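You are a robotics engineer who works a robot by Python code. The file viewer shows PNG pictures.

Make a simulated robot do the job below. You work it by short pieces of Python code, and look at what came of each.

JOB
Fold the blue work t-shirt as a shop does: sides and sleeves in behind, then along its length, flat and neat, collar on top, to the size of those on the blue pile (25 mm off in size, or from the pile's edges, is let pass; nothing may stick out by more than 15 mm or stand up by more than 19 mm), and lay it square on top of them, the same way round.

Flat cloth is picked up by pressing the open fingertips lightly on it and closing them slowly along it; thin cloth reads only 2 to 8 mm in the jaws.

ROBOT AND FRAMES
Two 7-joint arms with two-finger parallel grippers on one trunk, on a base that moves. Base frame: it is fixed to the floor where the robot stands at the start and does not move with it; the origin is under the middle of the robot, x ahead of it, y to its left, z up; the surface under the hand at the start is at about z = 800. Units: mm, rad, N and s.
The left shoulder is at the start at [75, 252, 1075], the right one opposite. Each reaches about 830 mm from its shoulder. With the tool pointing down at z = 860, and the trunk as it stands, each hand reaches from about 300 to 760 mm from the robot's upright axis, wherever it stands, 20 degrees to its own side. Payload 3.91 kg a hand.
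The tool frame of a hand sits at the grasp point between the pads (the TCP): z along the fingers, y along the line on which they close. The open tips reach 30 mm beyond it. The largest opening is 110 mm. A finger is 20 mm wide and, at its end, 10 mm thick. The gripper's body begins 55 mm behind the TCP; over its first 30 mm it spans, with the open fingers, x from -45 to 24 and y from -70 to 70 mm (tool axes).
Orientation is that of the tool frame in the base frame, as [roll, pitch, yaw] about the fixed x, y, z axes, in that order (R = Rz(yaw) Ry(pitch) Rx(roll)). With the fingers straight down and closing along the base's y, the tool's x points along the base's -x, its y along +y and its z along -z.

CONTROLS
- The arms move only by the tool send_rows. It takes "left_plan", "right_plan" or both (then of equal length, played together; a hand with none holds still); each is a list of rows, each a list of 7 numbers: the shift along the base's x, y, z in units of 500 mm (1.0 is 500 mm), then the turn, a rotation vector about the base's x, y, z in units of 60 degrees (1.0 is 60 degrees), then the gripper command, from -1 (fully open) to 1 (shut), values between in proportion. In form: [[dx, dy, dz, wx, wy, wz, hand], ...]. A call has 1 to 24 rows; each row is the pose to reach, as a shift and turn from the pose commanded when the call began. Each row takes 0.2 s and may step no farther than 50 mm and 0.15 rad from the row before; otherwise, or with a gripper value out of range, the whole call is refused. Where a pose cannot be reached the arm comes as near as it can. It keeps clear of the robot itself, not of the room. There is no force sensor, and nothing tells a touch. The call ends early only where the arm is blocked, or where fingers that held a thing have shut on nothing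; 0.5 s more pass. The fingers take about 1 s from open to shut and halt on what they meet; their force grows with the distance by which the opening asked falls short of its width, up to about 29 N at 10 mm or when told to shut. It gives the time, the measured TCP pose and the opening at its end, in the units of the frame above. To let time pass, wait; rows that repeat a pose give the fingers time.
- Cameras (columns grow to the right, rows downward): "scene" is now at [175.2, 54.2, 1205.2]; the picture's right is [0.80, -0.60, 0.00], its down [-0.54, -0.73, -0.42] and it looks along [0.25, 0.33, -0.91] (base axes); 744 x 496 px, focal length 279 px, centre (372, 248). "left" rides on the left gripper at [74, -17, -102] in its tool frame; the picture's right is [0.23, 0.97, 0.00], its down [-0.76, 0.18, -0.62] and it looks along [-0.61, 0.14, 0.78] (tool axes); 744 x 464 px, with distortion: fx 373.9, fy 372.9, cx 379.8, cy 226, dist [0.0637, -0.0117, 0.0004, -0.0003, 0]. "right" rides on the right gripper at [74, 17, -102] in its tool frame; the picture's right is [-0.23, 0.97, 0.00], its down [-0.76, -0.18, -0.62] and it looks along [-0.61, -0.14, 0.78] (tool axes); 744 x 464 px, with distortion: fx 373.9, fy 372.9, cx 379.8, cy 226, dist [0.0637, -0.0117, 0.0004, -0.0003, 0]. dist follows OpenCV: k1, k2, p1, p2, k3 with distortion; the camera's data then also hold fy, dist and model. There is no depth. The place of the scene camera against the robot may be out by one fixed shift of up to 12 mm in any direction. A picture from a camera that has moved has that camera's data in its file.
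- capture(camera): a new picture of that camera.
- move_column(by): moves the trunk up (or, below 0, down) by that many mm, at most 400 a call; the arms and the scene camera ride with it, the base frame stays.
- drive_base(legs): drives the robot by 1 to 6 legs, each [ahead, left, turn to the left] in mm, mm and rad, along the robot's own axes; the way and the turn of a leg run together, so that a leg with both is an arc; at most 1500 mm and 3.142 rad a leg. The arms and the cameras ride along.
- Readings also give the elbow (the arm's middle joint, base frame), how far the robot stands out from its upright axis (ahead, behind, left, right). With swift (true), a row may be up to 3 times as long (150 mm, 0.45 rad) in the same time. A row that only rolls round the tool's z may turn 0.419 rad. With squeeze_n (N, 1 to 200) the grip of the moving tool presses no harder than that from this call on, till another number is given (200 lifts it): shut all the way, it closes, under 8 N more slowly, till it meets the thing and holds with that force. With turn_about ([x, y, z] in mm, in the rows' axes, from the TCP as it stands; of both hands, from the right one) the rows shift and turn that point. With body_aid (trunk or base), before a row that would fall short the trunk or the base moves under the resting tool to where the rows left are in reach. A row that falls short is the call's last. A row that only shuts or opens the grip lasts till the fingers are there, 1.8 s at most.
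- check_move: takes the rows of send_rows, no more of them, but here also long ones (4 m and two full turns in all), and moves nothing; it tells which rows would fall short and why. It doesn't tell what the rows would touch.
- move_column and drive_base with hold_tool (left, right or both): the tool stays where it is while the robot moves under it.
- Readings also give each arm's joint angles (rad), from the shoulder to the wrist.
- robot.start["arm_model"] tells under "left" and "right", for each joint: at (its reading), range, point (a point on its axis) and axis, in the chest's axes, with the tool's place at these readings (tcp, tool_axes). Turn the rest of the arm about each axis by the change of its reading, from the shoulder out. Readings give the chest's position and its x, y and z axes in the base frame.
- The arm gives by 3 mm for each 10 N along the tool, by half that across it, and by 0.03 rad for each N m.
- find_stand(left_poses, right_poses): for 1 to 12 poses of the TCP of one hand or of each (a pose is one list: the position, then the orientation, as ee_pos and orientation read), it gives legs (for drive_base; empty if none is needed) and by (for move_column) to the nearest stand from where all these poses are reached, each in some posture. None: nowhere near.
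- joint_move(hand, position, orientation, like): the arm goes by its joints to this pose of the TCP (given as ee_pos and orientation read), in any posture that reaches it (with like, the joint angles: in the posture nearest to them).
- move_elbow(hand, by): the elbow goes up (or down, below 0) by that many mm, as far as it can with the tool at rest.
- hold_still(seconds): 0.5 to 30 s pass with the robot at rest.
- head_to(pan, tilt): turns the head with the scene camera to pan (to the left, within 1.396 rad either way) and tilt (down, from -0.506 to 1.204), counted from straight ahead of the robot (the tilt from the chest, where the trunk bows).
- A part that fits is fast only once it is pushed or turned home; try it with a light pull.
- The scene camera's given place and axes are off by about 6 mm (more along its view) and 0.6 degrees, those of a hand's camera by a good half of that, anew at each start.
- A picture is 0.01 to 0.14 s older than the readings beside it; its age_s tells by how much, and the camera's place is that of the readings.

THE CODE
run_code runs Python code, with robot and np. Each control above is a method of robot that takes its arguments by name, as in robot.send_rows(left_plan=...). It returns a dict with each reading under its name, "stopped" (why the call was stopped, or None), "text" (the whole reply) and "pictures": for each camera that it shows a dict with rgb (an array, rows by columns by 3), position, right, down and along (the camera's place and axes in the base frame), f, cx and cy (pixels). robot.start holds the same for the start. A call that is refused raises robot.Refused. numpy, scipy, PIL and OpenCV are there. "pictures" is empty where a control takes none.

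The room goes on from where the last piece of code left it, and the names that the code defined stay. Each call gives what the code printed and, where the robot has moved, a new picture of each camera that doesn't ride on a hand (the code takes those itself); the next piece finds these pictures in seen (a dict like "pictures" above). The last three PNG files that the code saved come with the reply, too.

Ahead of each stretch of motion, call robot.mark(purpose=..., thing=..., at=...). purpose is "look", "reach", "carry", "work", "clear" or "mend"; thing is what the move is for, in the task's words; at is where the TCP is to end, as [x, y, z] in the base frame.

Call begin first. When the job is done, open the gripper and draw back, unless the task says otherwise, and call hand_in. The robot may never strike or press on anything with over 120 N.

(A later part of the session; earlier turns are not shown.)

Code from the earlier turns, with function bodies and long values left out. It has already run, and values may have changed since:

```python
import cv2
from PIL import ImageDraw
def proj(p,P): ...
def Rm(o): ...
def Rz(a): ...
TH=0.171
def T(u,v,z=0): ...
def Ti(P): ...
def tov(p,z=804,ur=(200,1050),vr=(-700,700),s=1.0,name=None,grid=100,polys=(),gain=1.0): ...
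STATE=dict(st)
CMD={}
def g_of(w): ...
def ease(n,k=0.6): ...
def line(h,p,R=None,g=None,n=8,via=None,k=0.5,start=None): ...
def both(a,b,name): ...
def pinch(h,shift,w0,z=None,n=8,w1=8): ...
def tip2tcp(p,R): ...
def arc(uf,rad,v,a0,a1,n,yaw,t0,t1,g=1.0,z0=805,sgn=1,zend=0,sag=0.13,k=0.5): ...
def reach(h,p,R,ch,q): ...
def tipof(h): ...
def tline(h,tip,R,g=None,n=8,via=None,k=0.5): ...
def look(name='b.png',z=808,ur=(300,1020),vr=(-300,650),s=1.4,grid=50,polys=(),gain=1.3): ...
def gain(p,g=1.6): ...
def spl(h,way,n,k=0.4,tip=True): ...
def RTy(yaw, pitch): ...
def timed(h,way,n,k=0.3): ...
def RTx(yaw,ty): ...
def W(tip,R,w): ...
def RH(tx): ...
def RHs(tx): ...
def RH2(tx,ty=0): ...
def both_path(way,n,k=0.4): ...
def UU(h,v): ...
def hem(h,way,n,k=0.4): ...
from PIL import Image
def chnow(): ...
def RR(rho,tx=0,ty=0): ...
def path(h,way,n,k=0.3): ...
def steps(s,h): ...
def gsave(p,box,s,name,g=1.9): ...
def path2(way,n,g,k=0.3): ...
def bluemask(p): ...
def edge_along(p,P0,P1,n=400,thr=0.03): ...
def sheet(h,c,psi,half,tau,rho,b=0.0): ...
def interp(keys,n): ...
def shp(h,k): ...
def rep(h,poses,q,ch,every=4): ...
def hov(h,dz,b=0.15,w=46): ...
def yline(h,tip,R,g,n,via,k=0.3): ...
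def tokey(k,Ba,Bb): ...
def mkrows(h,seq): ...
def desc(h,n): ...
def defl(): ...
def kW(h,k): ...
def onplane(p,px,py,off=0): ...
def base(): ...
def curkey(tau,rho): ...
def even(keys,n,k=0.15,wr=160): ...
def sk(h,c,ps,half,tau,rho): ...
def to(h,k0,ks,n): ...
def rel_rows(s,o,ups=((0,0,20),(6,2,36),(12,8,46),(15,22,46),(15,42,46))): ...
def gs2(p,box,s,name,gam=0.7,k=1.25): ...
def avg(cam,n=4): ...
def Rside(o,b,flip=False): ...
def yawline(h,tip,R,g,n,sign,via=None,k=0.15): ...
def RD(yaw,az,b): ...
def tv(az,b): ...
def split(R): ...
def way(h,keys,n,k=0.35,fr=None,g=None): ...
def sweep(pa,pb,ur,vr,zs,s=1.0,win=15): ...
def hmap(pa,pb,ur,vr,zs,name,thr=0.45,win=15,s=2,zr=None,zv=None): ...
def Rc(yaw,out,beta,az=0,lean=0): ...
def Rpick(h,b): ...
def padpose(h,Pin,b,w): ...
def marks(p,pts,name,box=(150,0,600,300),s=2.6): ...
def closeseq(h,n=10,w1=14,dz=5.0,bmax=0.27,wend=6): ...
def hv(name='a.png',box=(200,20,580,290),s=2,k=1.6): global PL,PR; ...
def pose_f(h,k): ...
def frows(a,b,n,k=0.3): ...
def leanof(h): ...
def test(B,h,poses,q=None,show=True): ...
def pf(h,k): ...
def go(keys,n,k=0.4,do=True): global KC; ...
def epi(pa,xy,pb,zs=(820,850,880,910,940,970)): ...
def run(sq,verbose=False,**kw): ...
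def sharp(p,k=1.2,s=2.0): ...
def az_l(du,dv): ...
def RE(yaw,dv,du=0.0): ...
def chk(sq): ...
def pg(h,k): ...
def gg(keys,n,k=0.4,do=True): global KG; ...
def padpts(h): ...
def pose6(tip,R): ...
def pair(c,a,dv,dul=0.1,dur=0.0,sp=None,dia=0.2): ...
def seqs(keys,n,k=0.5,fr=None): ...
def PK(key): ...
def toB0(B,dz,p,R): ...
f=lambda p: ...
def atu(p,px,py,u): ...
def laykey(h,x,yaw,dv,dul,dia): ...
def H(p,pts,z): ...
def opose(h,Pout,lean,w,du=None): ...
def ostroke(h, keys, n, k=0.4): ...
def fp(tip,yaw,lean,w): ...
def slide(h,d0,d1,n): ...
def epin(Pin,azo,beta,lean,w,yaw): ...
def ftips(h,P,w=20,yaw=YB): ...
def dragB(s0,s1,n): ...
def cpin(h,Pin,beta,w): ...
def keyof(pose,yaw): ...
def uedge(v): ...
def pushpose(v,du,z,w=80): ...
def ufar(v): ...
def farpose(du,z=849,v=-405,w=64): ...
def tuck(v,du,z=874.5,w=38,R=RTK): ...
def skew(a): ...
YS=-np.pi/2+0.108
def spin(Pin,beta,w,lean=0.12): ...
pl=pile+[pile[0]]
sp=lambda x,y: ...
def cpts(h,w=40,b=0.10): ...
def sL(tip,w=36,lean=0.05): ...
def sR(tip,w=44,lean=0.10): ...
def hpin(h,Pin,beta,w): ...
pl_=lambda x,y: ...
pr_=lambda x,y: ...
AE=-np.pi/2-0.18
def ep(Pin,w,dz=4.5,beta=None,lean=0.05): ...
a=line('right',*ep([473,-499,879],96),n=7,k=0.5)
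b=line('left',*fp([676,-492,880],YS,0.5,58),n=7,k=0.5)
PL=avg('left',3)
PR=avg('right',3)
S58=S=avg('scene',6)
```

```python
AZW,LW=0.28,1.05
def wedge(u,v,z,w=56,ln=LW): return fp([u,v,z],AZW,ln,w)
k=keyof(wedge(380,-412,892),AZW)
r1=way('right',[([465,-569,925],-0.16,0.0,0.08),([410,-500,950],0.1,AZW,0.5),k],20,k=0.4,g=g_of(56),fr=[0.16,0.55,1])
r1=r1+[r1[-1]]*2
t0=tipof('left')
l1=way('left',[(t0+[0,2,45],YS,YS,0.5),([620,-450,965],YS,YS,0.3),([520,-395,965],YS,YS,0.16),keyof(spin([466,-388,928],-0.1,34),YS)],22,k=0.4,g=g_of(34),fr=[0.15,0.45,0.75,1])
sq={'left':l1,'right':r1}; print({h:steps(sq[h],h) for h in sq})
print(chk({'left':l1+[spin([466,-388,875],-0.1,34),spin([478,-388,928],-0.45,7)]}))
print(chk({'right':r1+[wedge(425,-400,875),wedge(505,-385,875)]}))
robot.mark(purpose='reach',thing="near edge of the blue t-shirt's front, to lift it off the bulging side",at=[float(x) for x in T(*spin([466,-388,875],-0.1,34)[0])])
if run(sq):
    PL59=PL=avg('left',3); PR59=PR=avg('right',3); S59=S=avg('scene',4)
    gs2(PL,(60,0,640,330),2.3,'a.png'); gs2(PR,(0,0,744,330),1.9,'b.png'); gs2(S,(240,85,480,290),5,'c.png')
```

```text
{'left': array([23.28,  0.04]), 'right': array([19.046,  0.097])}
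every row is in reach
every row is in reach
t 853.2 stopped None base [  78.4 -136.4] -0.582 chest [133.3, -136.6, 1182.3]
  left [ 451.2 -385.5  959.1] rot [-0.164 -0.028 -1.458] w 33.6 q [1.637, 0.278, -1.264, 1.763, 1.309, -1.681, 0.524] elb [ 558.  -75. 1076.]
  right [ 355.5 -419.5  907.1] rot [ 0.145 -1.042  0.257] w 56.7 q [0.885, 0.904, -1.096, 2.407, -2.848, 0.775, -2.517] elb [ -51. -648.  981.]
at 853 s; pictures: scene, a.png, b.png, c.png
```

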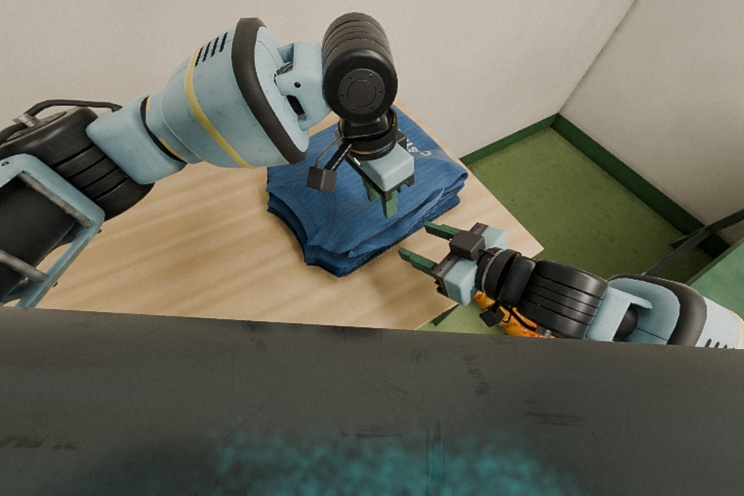

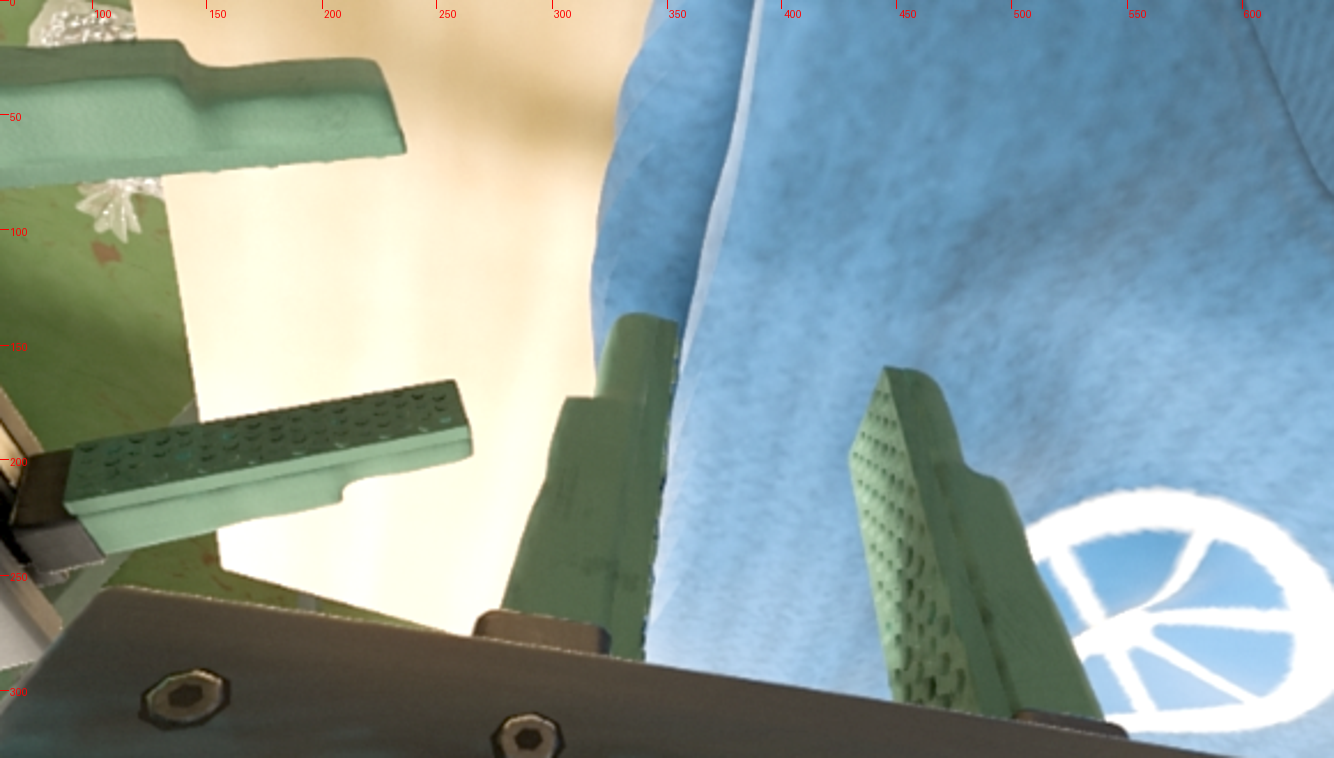

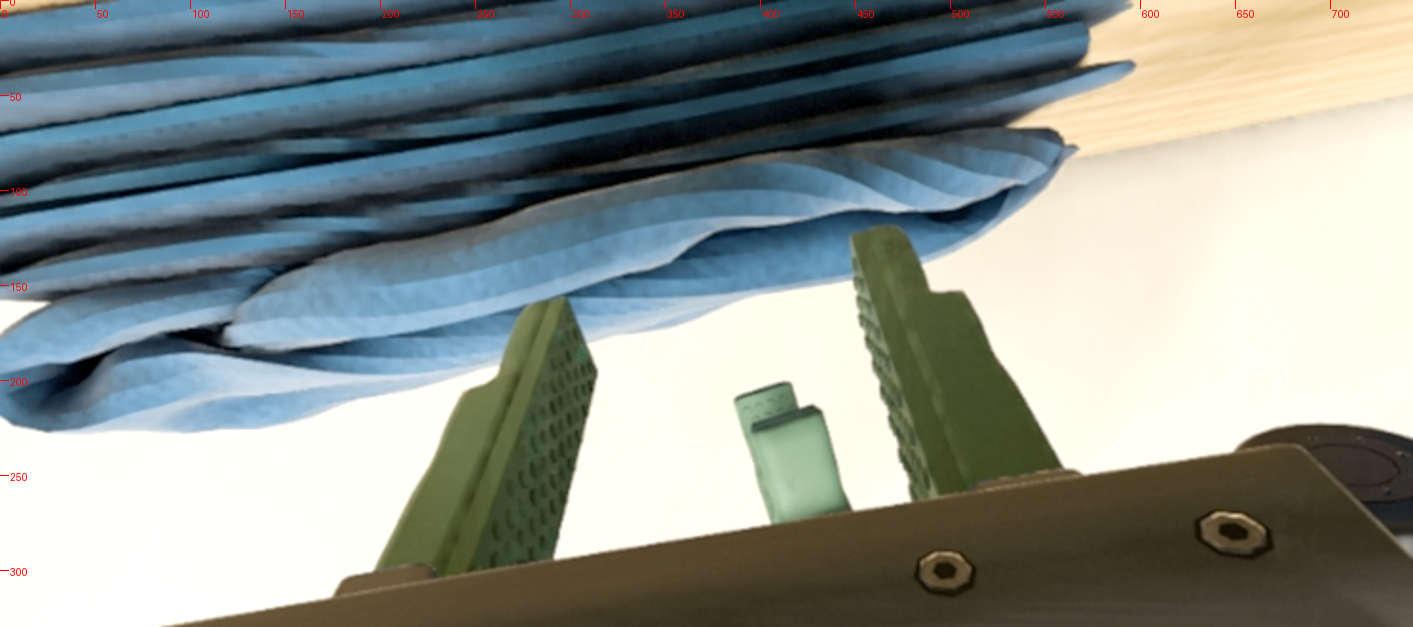

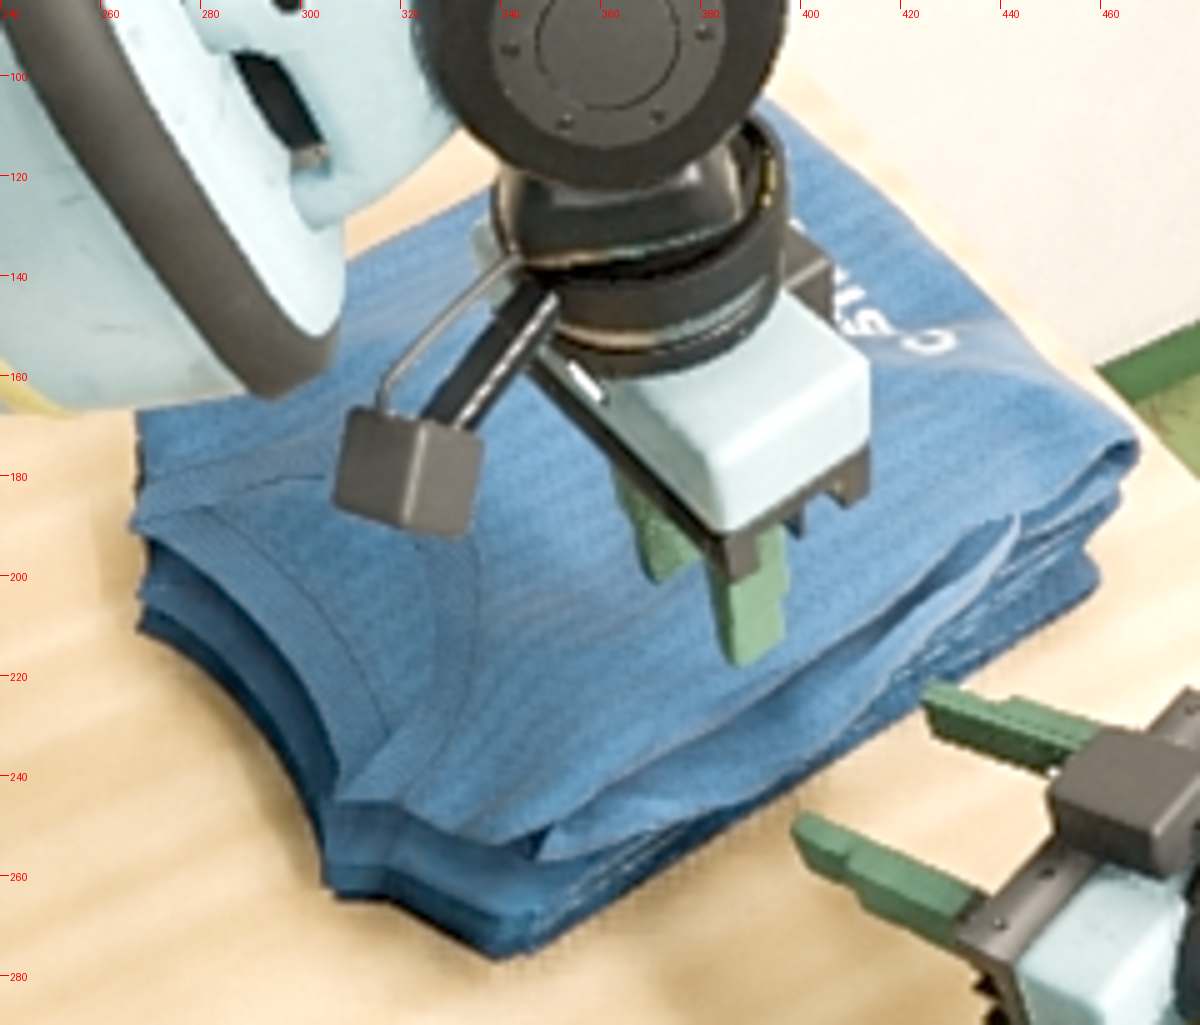

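```python
def elev(p,du=0,vr=(-620,-210),zr=(795,945),s=3.5,name='a.png',gain=1.2):
    vs=np.arange(vr[1],vr[0],-1/s); zs=np.arange(zr[1],zr[0],-1/s); Zz,V=np.meshgrid(zs,vs,indexing='ij')
    P=np.stack([uedge(V)+du,V,Zz],-1)@Rz(TH).T; uv=proj(p,P).astype(np.float32)
    I=Image.fromarray(np.clip(cv2.remap(p['rgb'],uv[...,0],uv[...,1],cv2.INTER_CUBIC)*gain,0,255).astype(np.uint8)); D=ImageDraw.Draw(I,'RGBA')
    for z in range(int(np.ceil(zr[0]/10))*10,zr[1],10): D.line([(0,(zr[1]-z)*s),(I.width,(zr[1]-z)*s)],fill=(255,255,0,70)); D.text((2,(zr[1]-z)*s-5),str(z),fill=(255,0,0,255))
    for v in range(int(np.ceil(vr[0]/50))*50,vr[1],50): D.line([((vr[1]-v)*s,0),((vr[1]-v)*s,I.height)],fill=(255,255,0,70)); D.text(((vr[1]-v)*s+2,2),str(v),fill=(255,0,0,255))
    I.save(name)
print(Ti(PR['position']),Ti(PL['position']))
elev(PR,0)
tov(PL,z=875,ur=(370,620),vr=(-560,-300),s=3,name='b.png',grid=25,polys=[pl],gain=1.1)
```

```text
[ 234.4   -434.841  896.088] [ 428.484 -307.548 1050.425]
at 853 s; pictures: a.png, b.png
```

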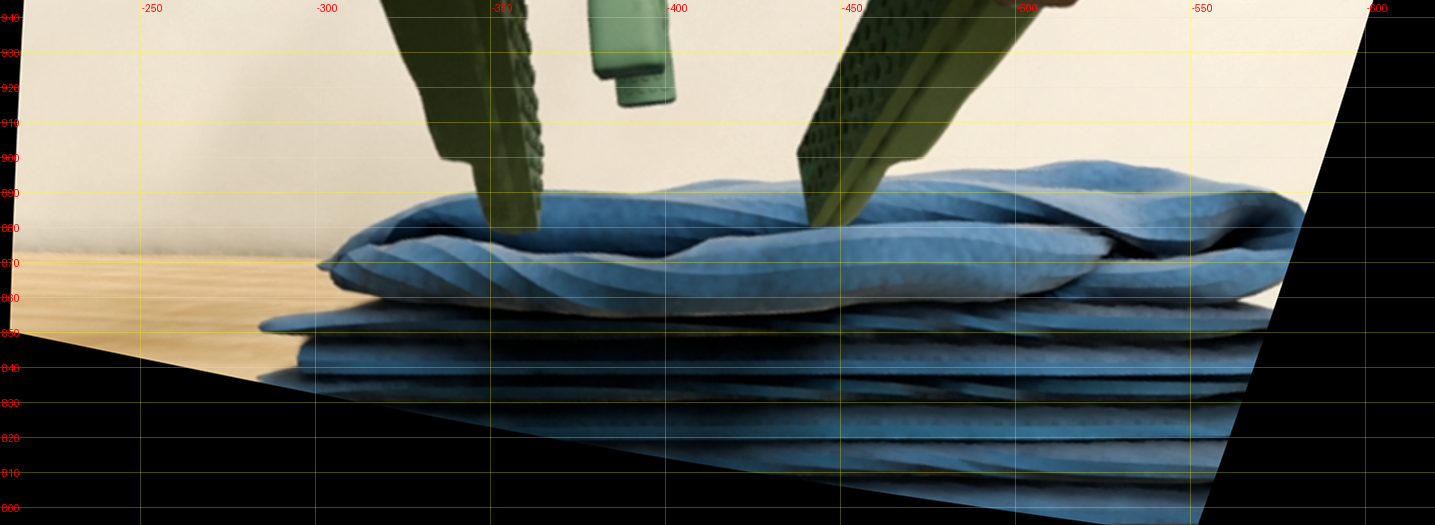

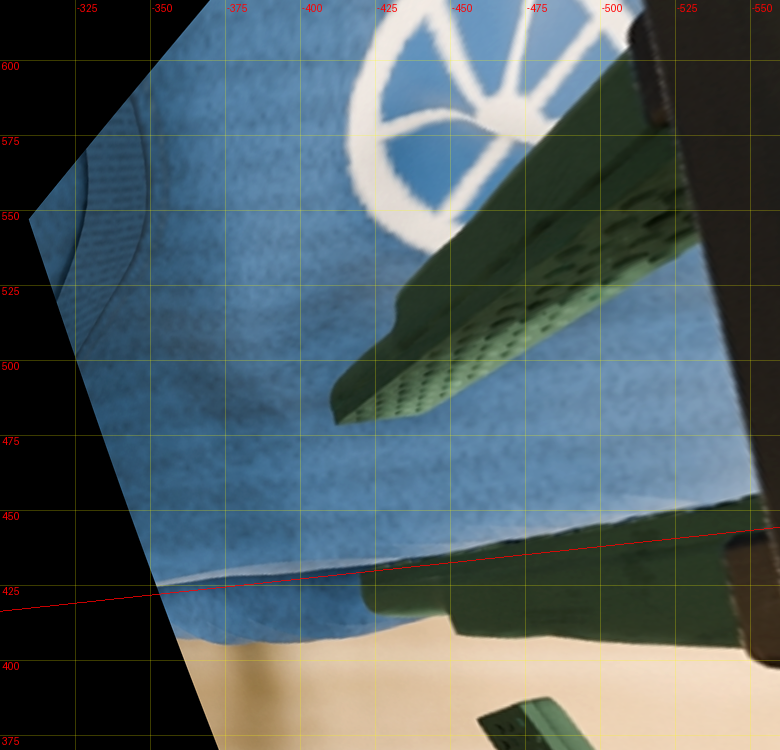

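```python
CMD['left']=[np.array(STATE['left_ee_pos']),Rm(STATE['left_orientation']),CMD['left'][2]]
PS=np.array([456,-388,875.5])
run({'left':line('left',*spin(PS,-0.04,37),n=6,k=0.7)},quiet=True); defl()
PL=avg('left',2); PR=avg('right',2); elev(PR,0,vr=(-560,-260),zr=(835,935),s=4.5); gs2(PL,(220,0,580,280),3,'b.png')
```

```text
left defl [ 0.8 -0.2  0.7] pads [array([ 420.1, -392.1,  877.8]), array([ 456.3, -388.3,  876.1])]
right defl [ 0.5 -0.1  0.3] pads [array([ 388.4, -439.4,  892.3]), array([ 372.7, -384.9,  892.2])]
at 855 s; pictures: scene, a.png, b.png
```

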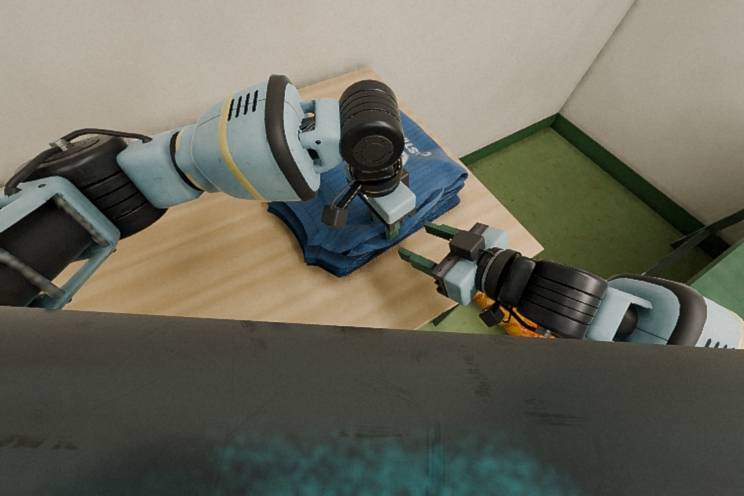

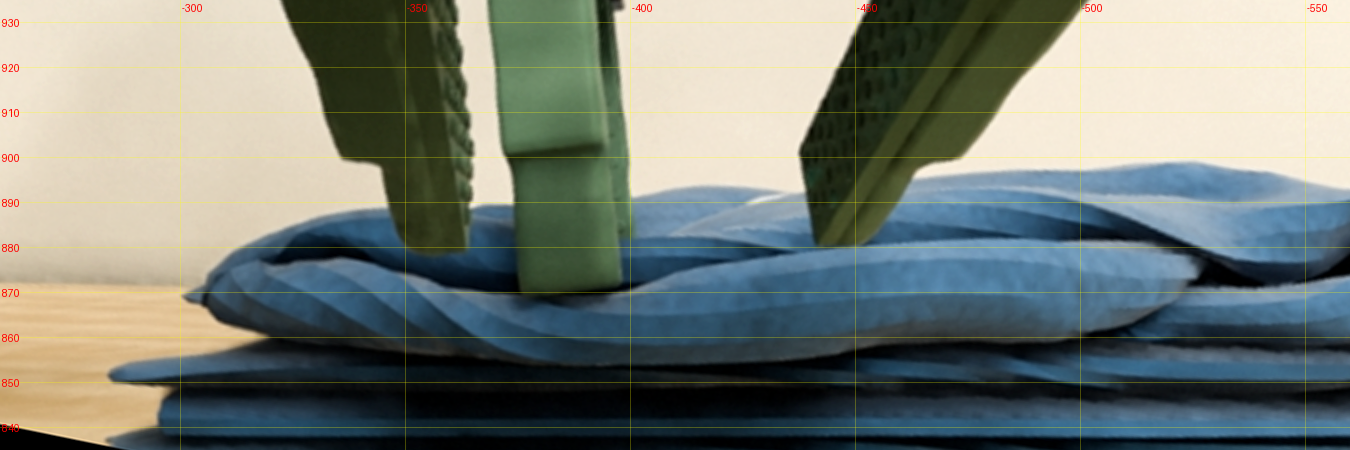

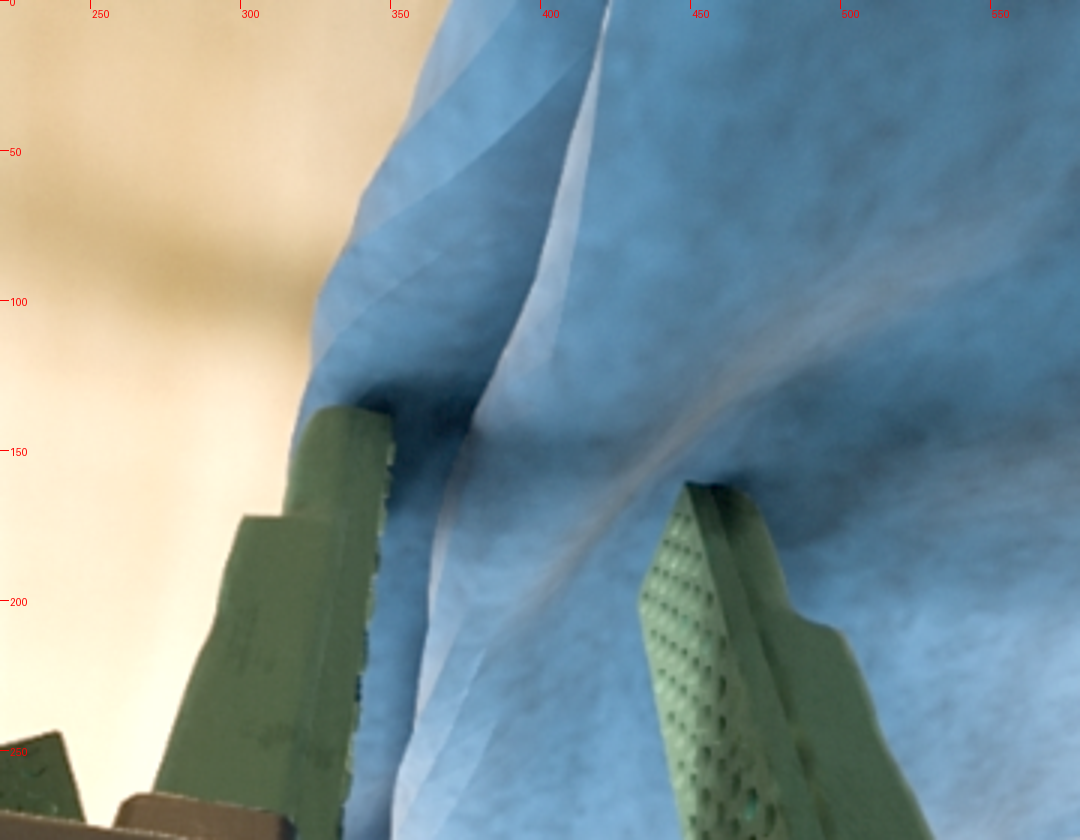

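```python
sq=[spin(PS+[0,0,-0.3],b,w) for b,w in((-0.09,32),(-0.09,26),(-0.08,20),(-0.06,14))]
a,R,g=spin(PS+[0,0,-0.3],-0.05,8); sq+=[(a,R,1.0),(a,R,1.0)]
run({'left':sq},quiet=True); defl(); w0=STATE['left_grip_width']
a,R,g=spin(PS+[14,1,50],-0.3,7,lean=0.14)
robot.mark(purpose='work',thing="near edge of the blue t-shirt's front, lifted off the bulging side",at=[float(x) for x in T(*a)])
run({'left':tline('left',a+30*R[:,2],R,1.0,n=7,via=tipof('left')+[0,0,28],k=0.6)},quiet=True); print(w0,STATE['left_grip_width'])
PL=avg('left',2); PR=avg('right',3); elev(PR,0,vr=(-600,-240),zr=(835,955),s=4); gs2(PL,(160,0,580,280),2.8,'b.png')
S=avg('scene',3); gs2(S,(240,85,480,290),4.5,'c.png')
```

```text
left defl [-0.5 -0.1  0.6] pads [array([ 448.6, -388.9,  876.1]), array([ 454.4, -388.2,  875.8])]
right defl [ 0.4 -0.3  0.3] pads [array([ 388.3, -439.5,  892.3]), array([ 372.5, -385.1,  892.2])]
5.9 5.2
at 861 s; pictures: scene, a.png, b.png, c.png
```

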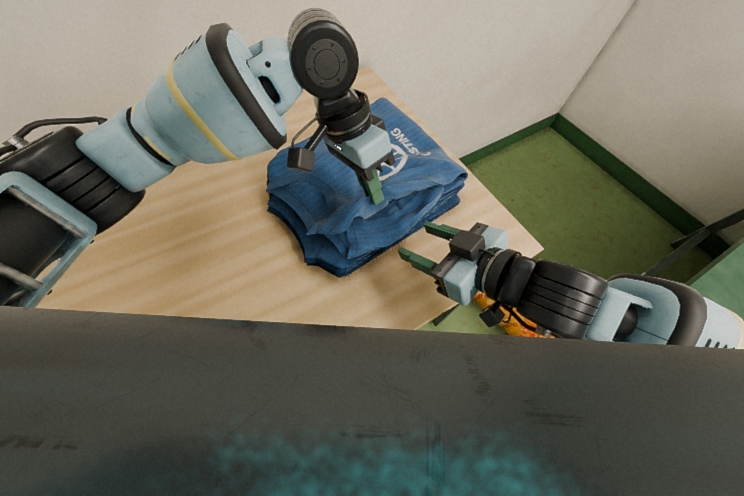

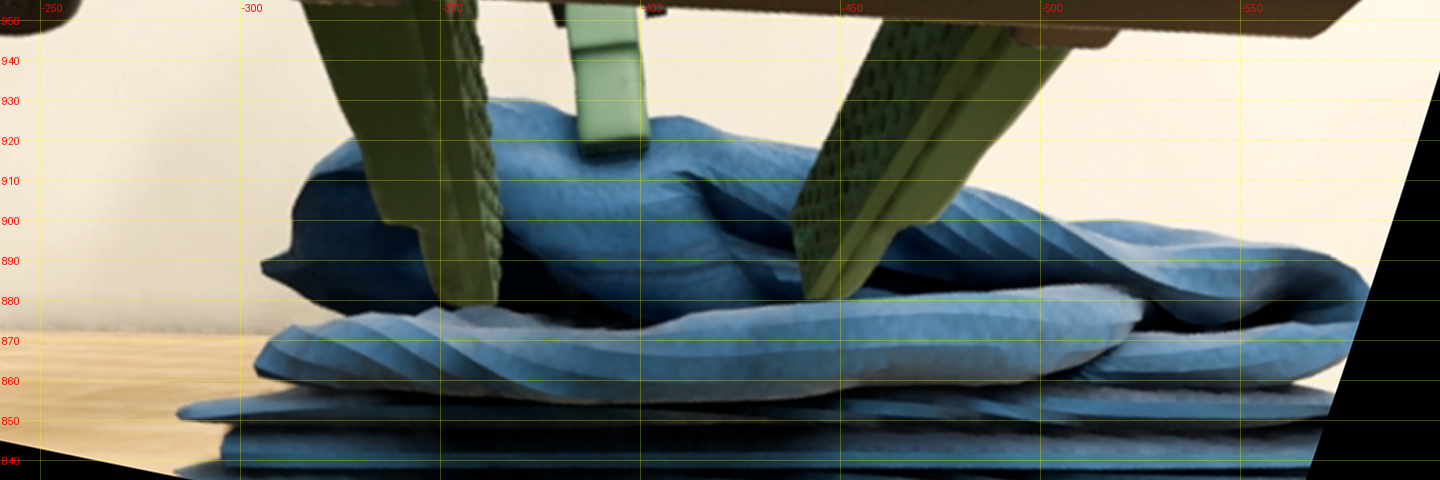

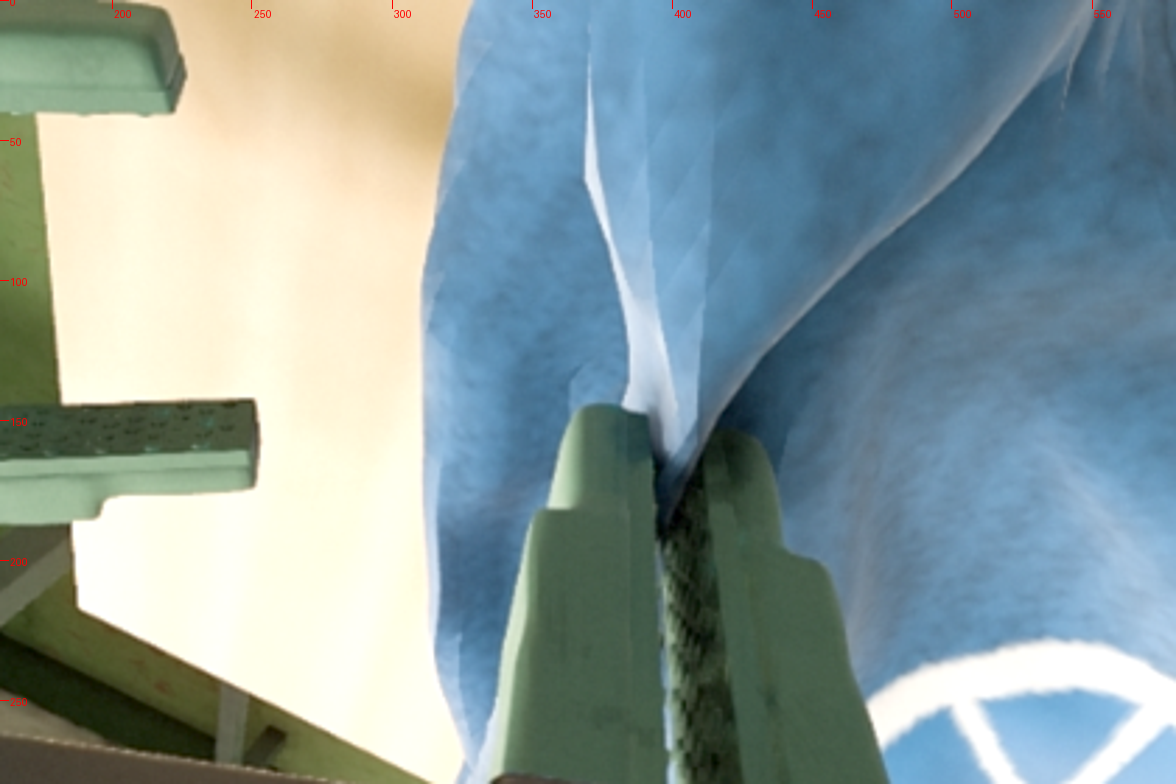

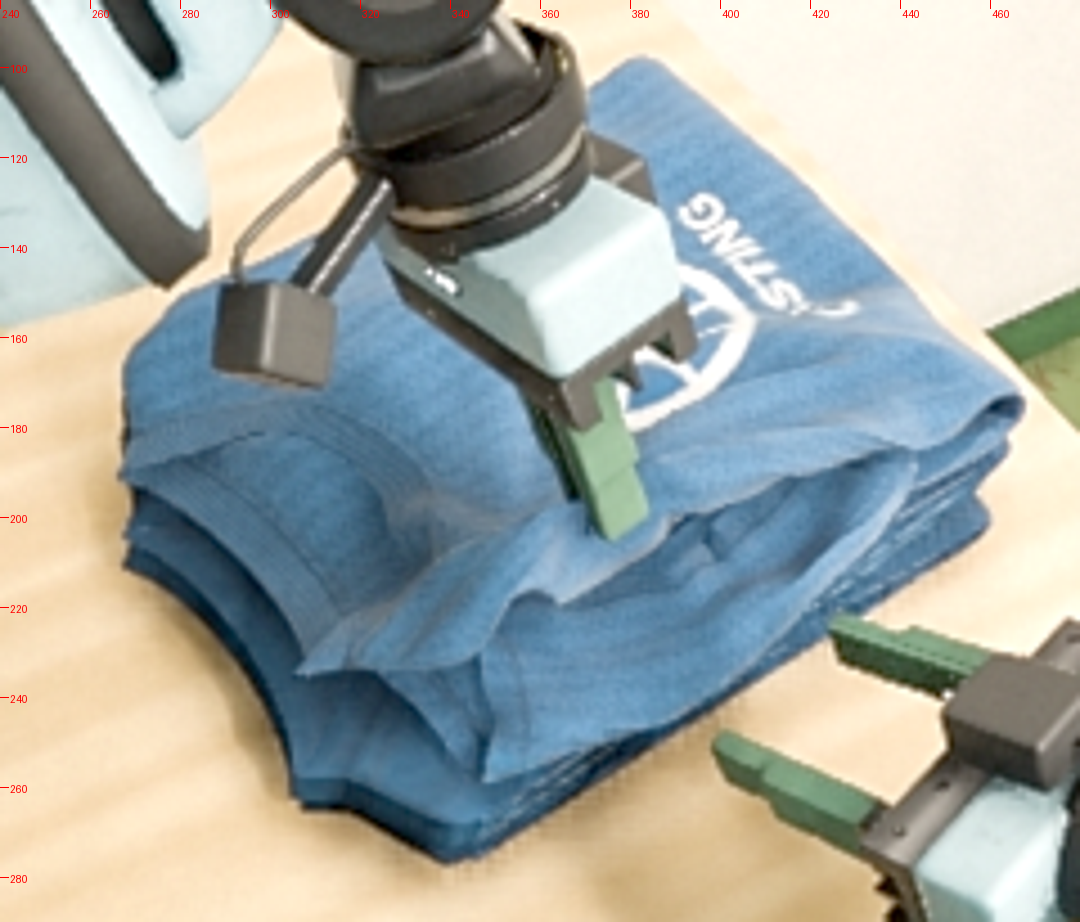

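```python
CMD['right']=[np.array(STATE['right_ee_pos']),Rm(STATE['right_orientation']),CMD['right'][2]]
robot.mark(purpose='work',thing='bulging side of the blue t-shirt, stroked inward under its front',at=[float(x) for x in T(*wedge(490,-395,873,66)[0])])
a=wedge(438,-408,873.5,66)
run({'right':line('right',*a,n=8,via=wedge(436,-408,898,66)[0],k=0.6)},quiet=True); defl()
PL=avg('left',2); PR=avg('right',3); gs2(PR,(0,0,744,300),1.9,'a.png')
tov(PL,z=868,ur=(370,560),vr=(-560,-300),s=3,name='b.png',grid=25,polys=[pl],gain=1.1)
S=avg('scene',3); gs2(S,(280,130,480,290),5.5,'c.png')
```

```text
left defl [ 0.5 -0.1  0.3] pads [array([ 464.6, -387.7,  927.6]), array([ 469.6, -387.2,  926.1])]
right defl [-0.1  0.7 -0. ] pads [array([ 446.9, -438.9,  873.5]), array([ 429. , -375.9,  873.4])]
at 863 s; pictures: scene, a.png, b.png, c.png
```

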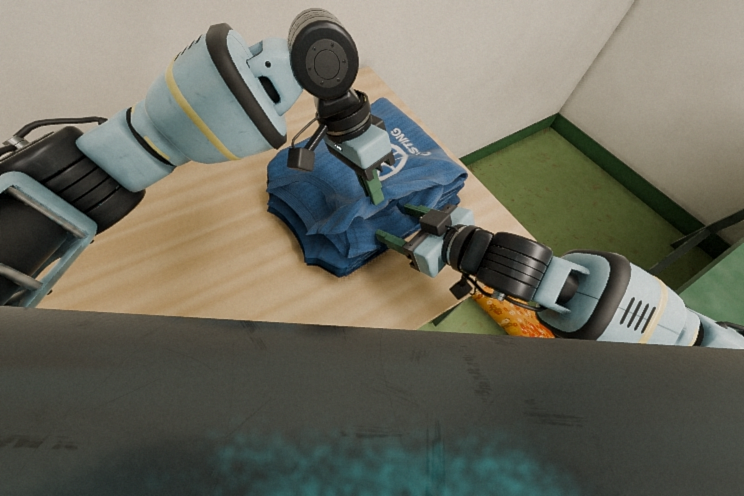

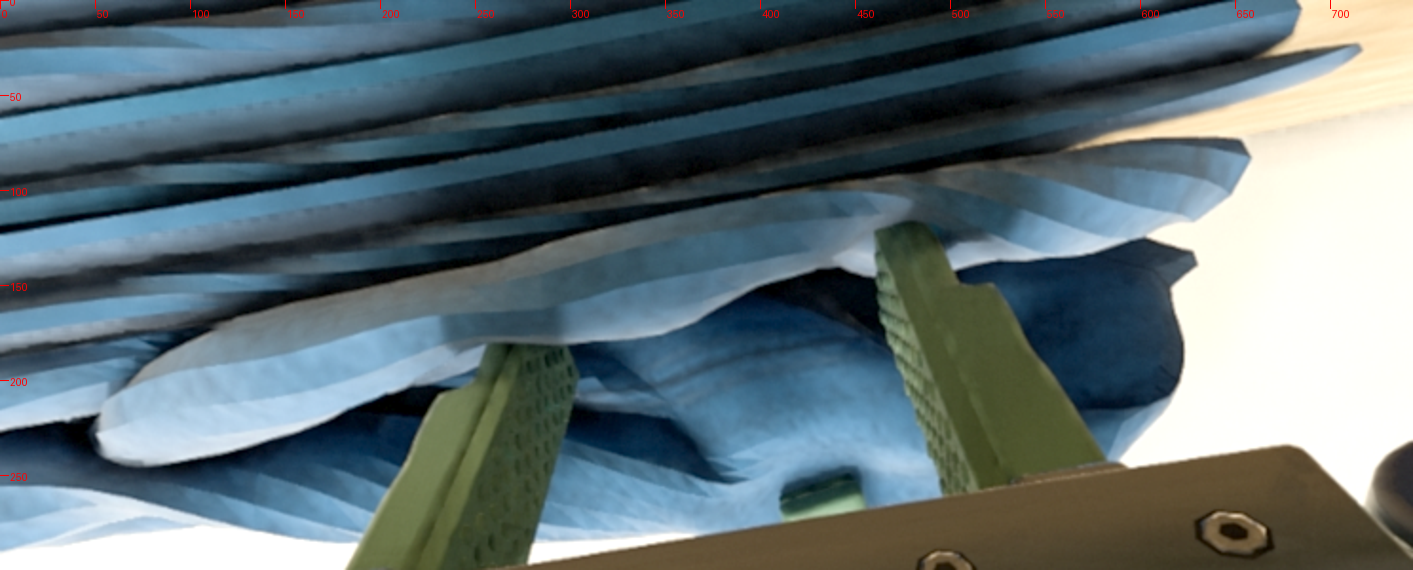

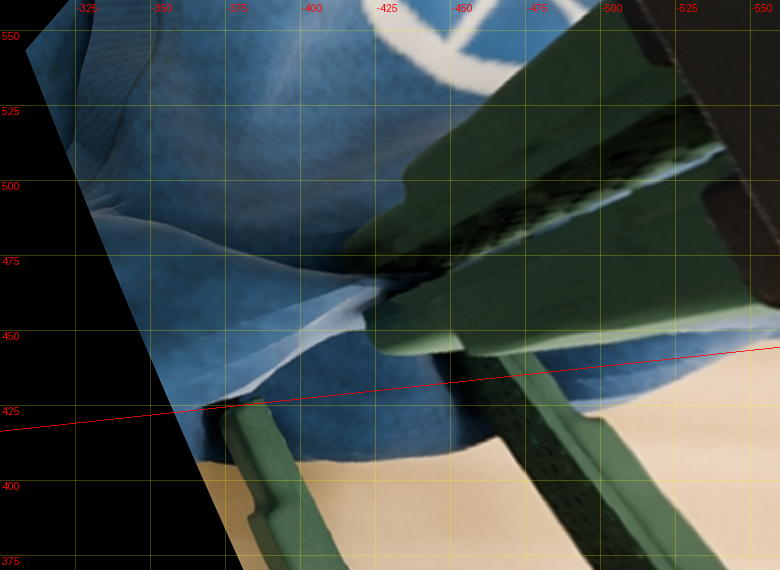

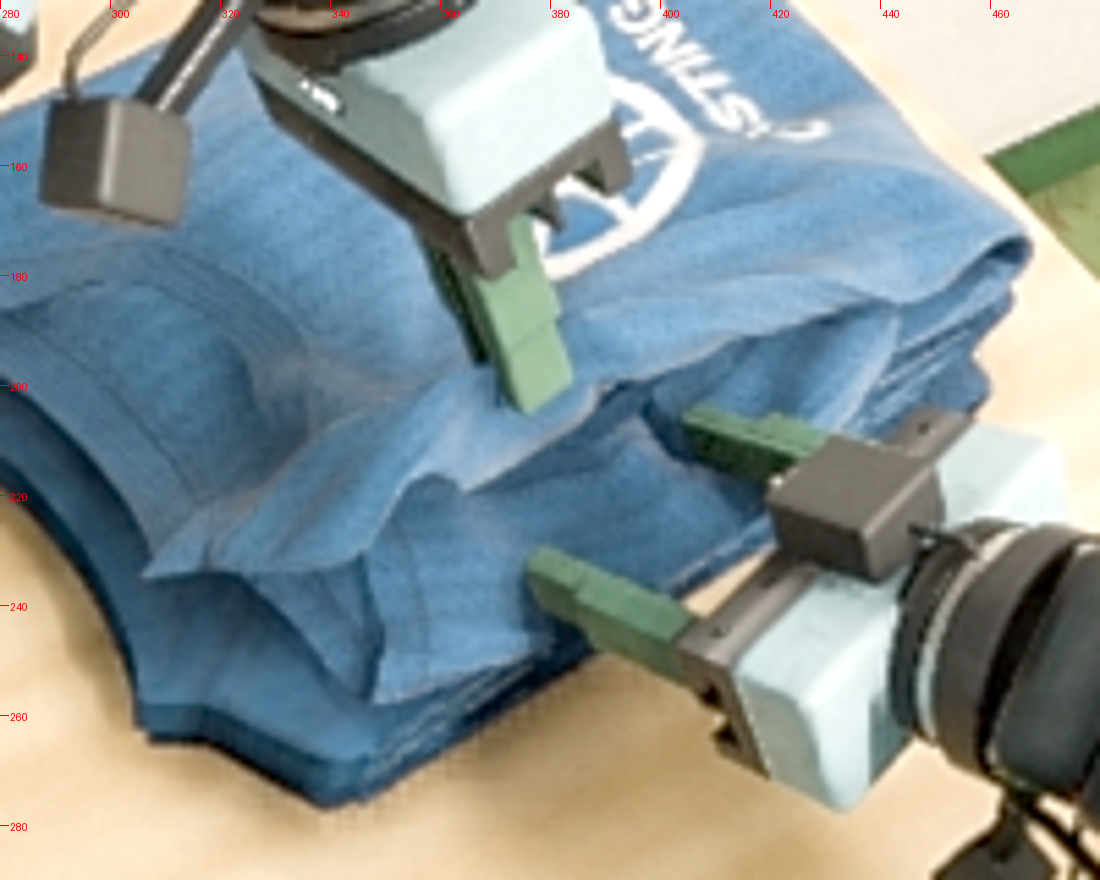

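```python
dW=np.array([np.cos(0.26),np.sin(0.26)])
def wst(s,z,w=66): return wedge(438+s*dW[0],-408+s*dW[1],z,w)
run({'right':[wst(0.5,872),wst(2,871.2)]+[wst(2+24*s,871.2) for s in ease(5,0.4)]},quiet=True); defl()
PL=avg('left',2); PR=avg('right',3); gs2(PR,(0,0,744,300),1.9,'a.png')
tov(PL,z=868,ur=(370,560),vr=(-560,-300),s=3,name='b.png',grid=25,polys=[pl],gain=1.1)
S=avg('scene',3); gs2(S,(280,130,480,290),5.5,'c.png')
```

```text
left defl [ 0.5 -0.1  0.3] pads [array([ 464.6, -387.7,  927.6]), array([ 469.6, -387.2,  926.1])]
right defl [-0.7  0.5  0.5] pads [array([ 471.4, -432.4,  871.7]), array([ 453.5, -369.4,  871.6])]
at 865 s; pictures: scene, a.png, b.png, c.png
```

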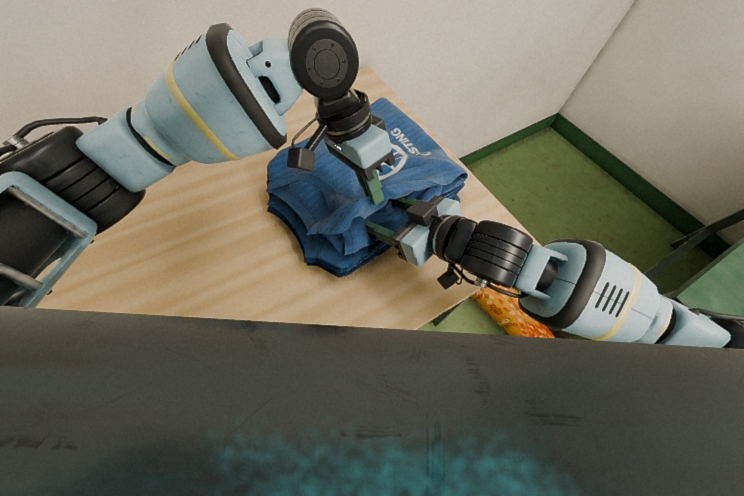

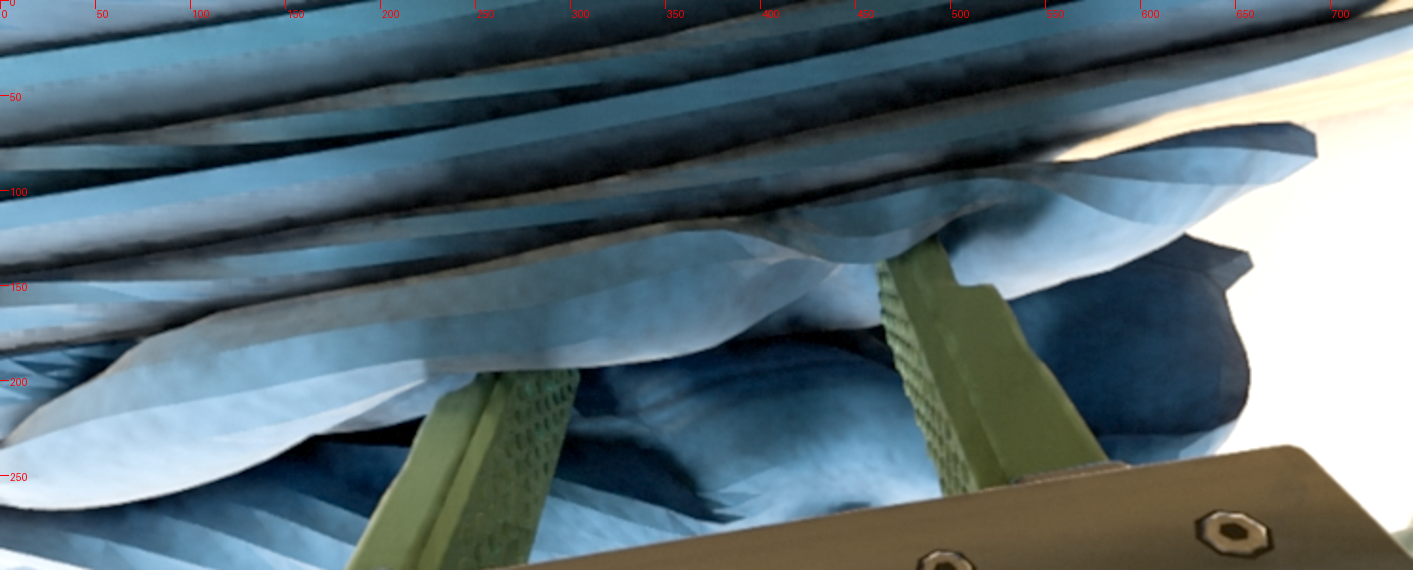

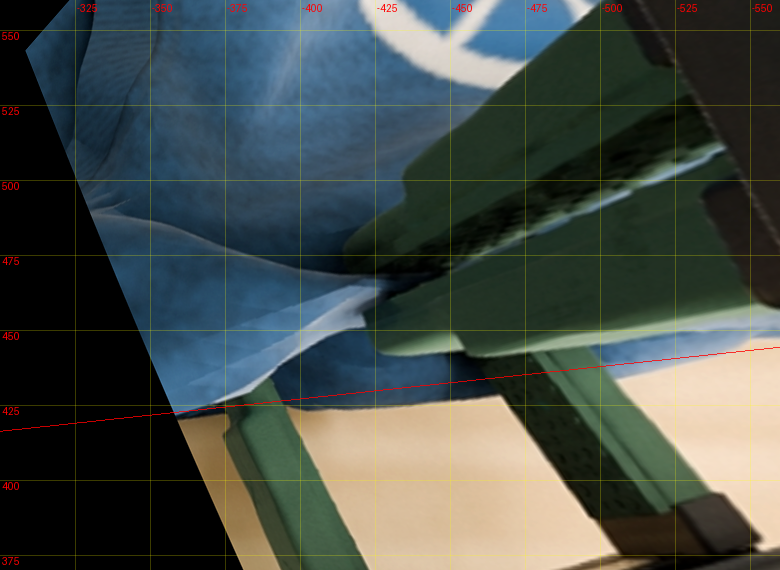

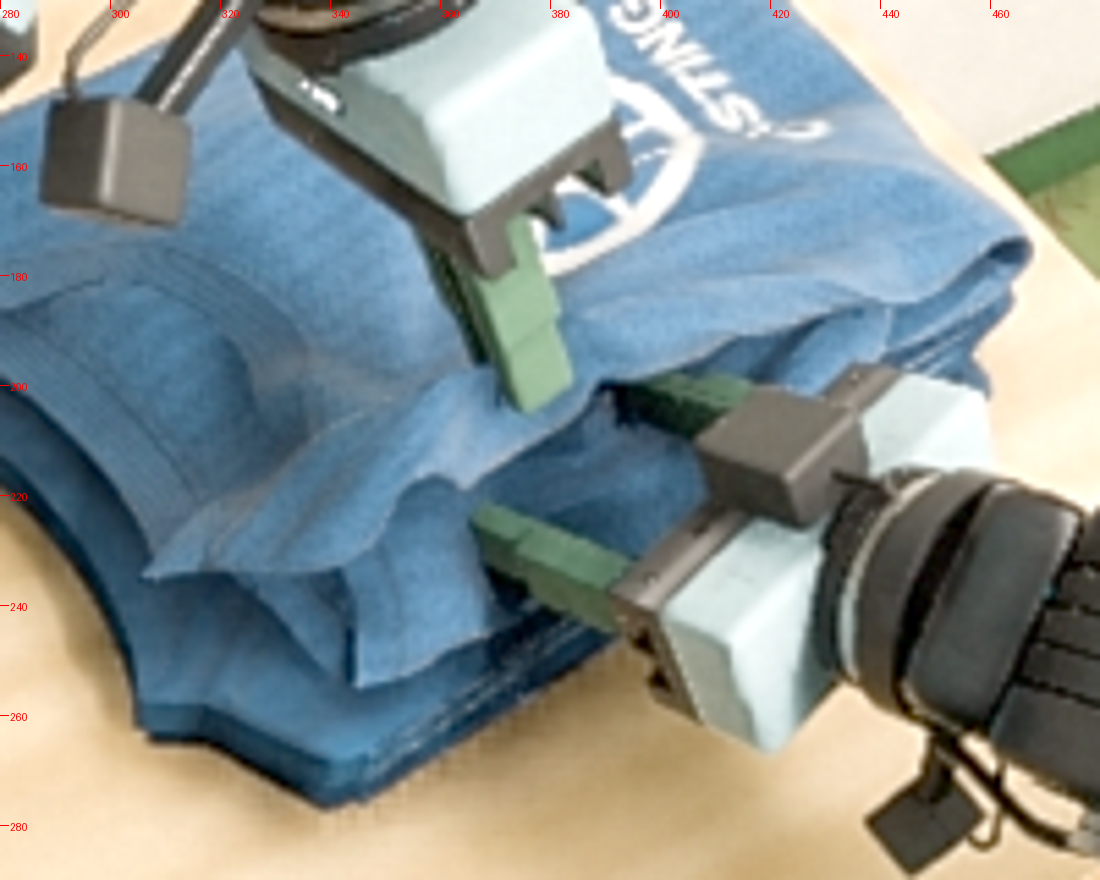

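```python
run({'right':[wst(26+22*s,871.2+0.6*s) for s in ease(5,0.4)]},quiet=True); defl()
PL=avg('left',2); PR=avg('right',3); gs2(PR,(0,0,744,300),1.9,'a.png')
tov(PL,z=868,ur=(370,560),vr=(-560,-300),s=3,name='b.png',grid=25,polys=[pl],gain=1.1)
S=avg('scene',3); gs2(S,(240,85,480,290),5,'c.png')
```

```text
left defl [ 0.5 -0.1  0.3] pads [array([ 464.6, -387.7,  927.6]), array([ 469.6, -387.2,  926.1])]
right defl [-1.   0.1 -0.2] pads [array([ 492.3, -427.2,  871.6]), array([ 474.4, -364.2,  871.5])]
at 869 s; pictures: scene, a.png, b.png, c.png
```

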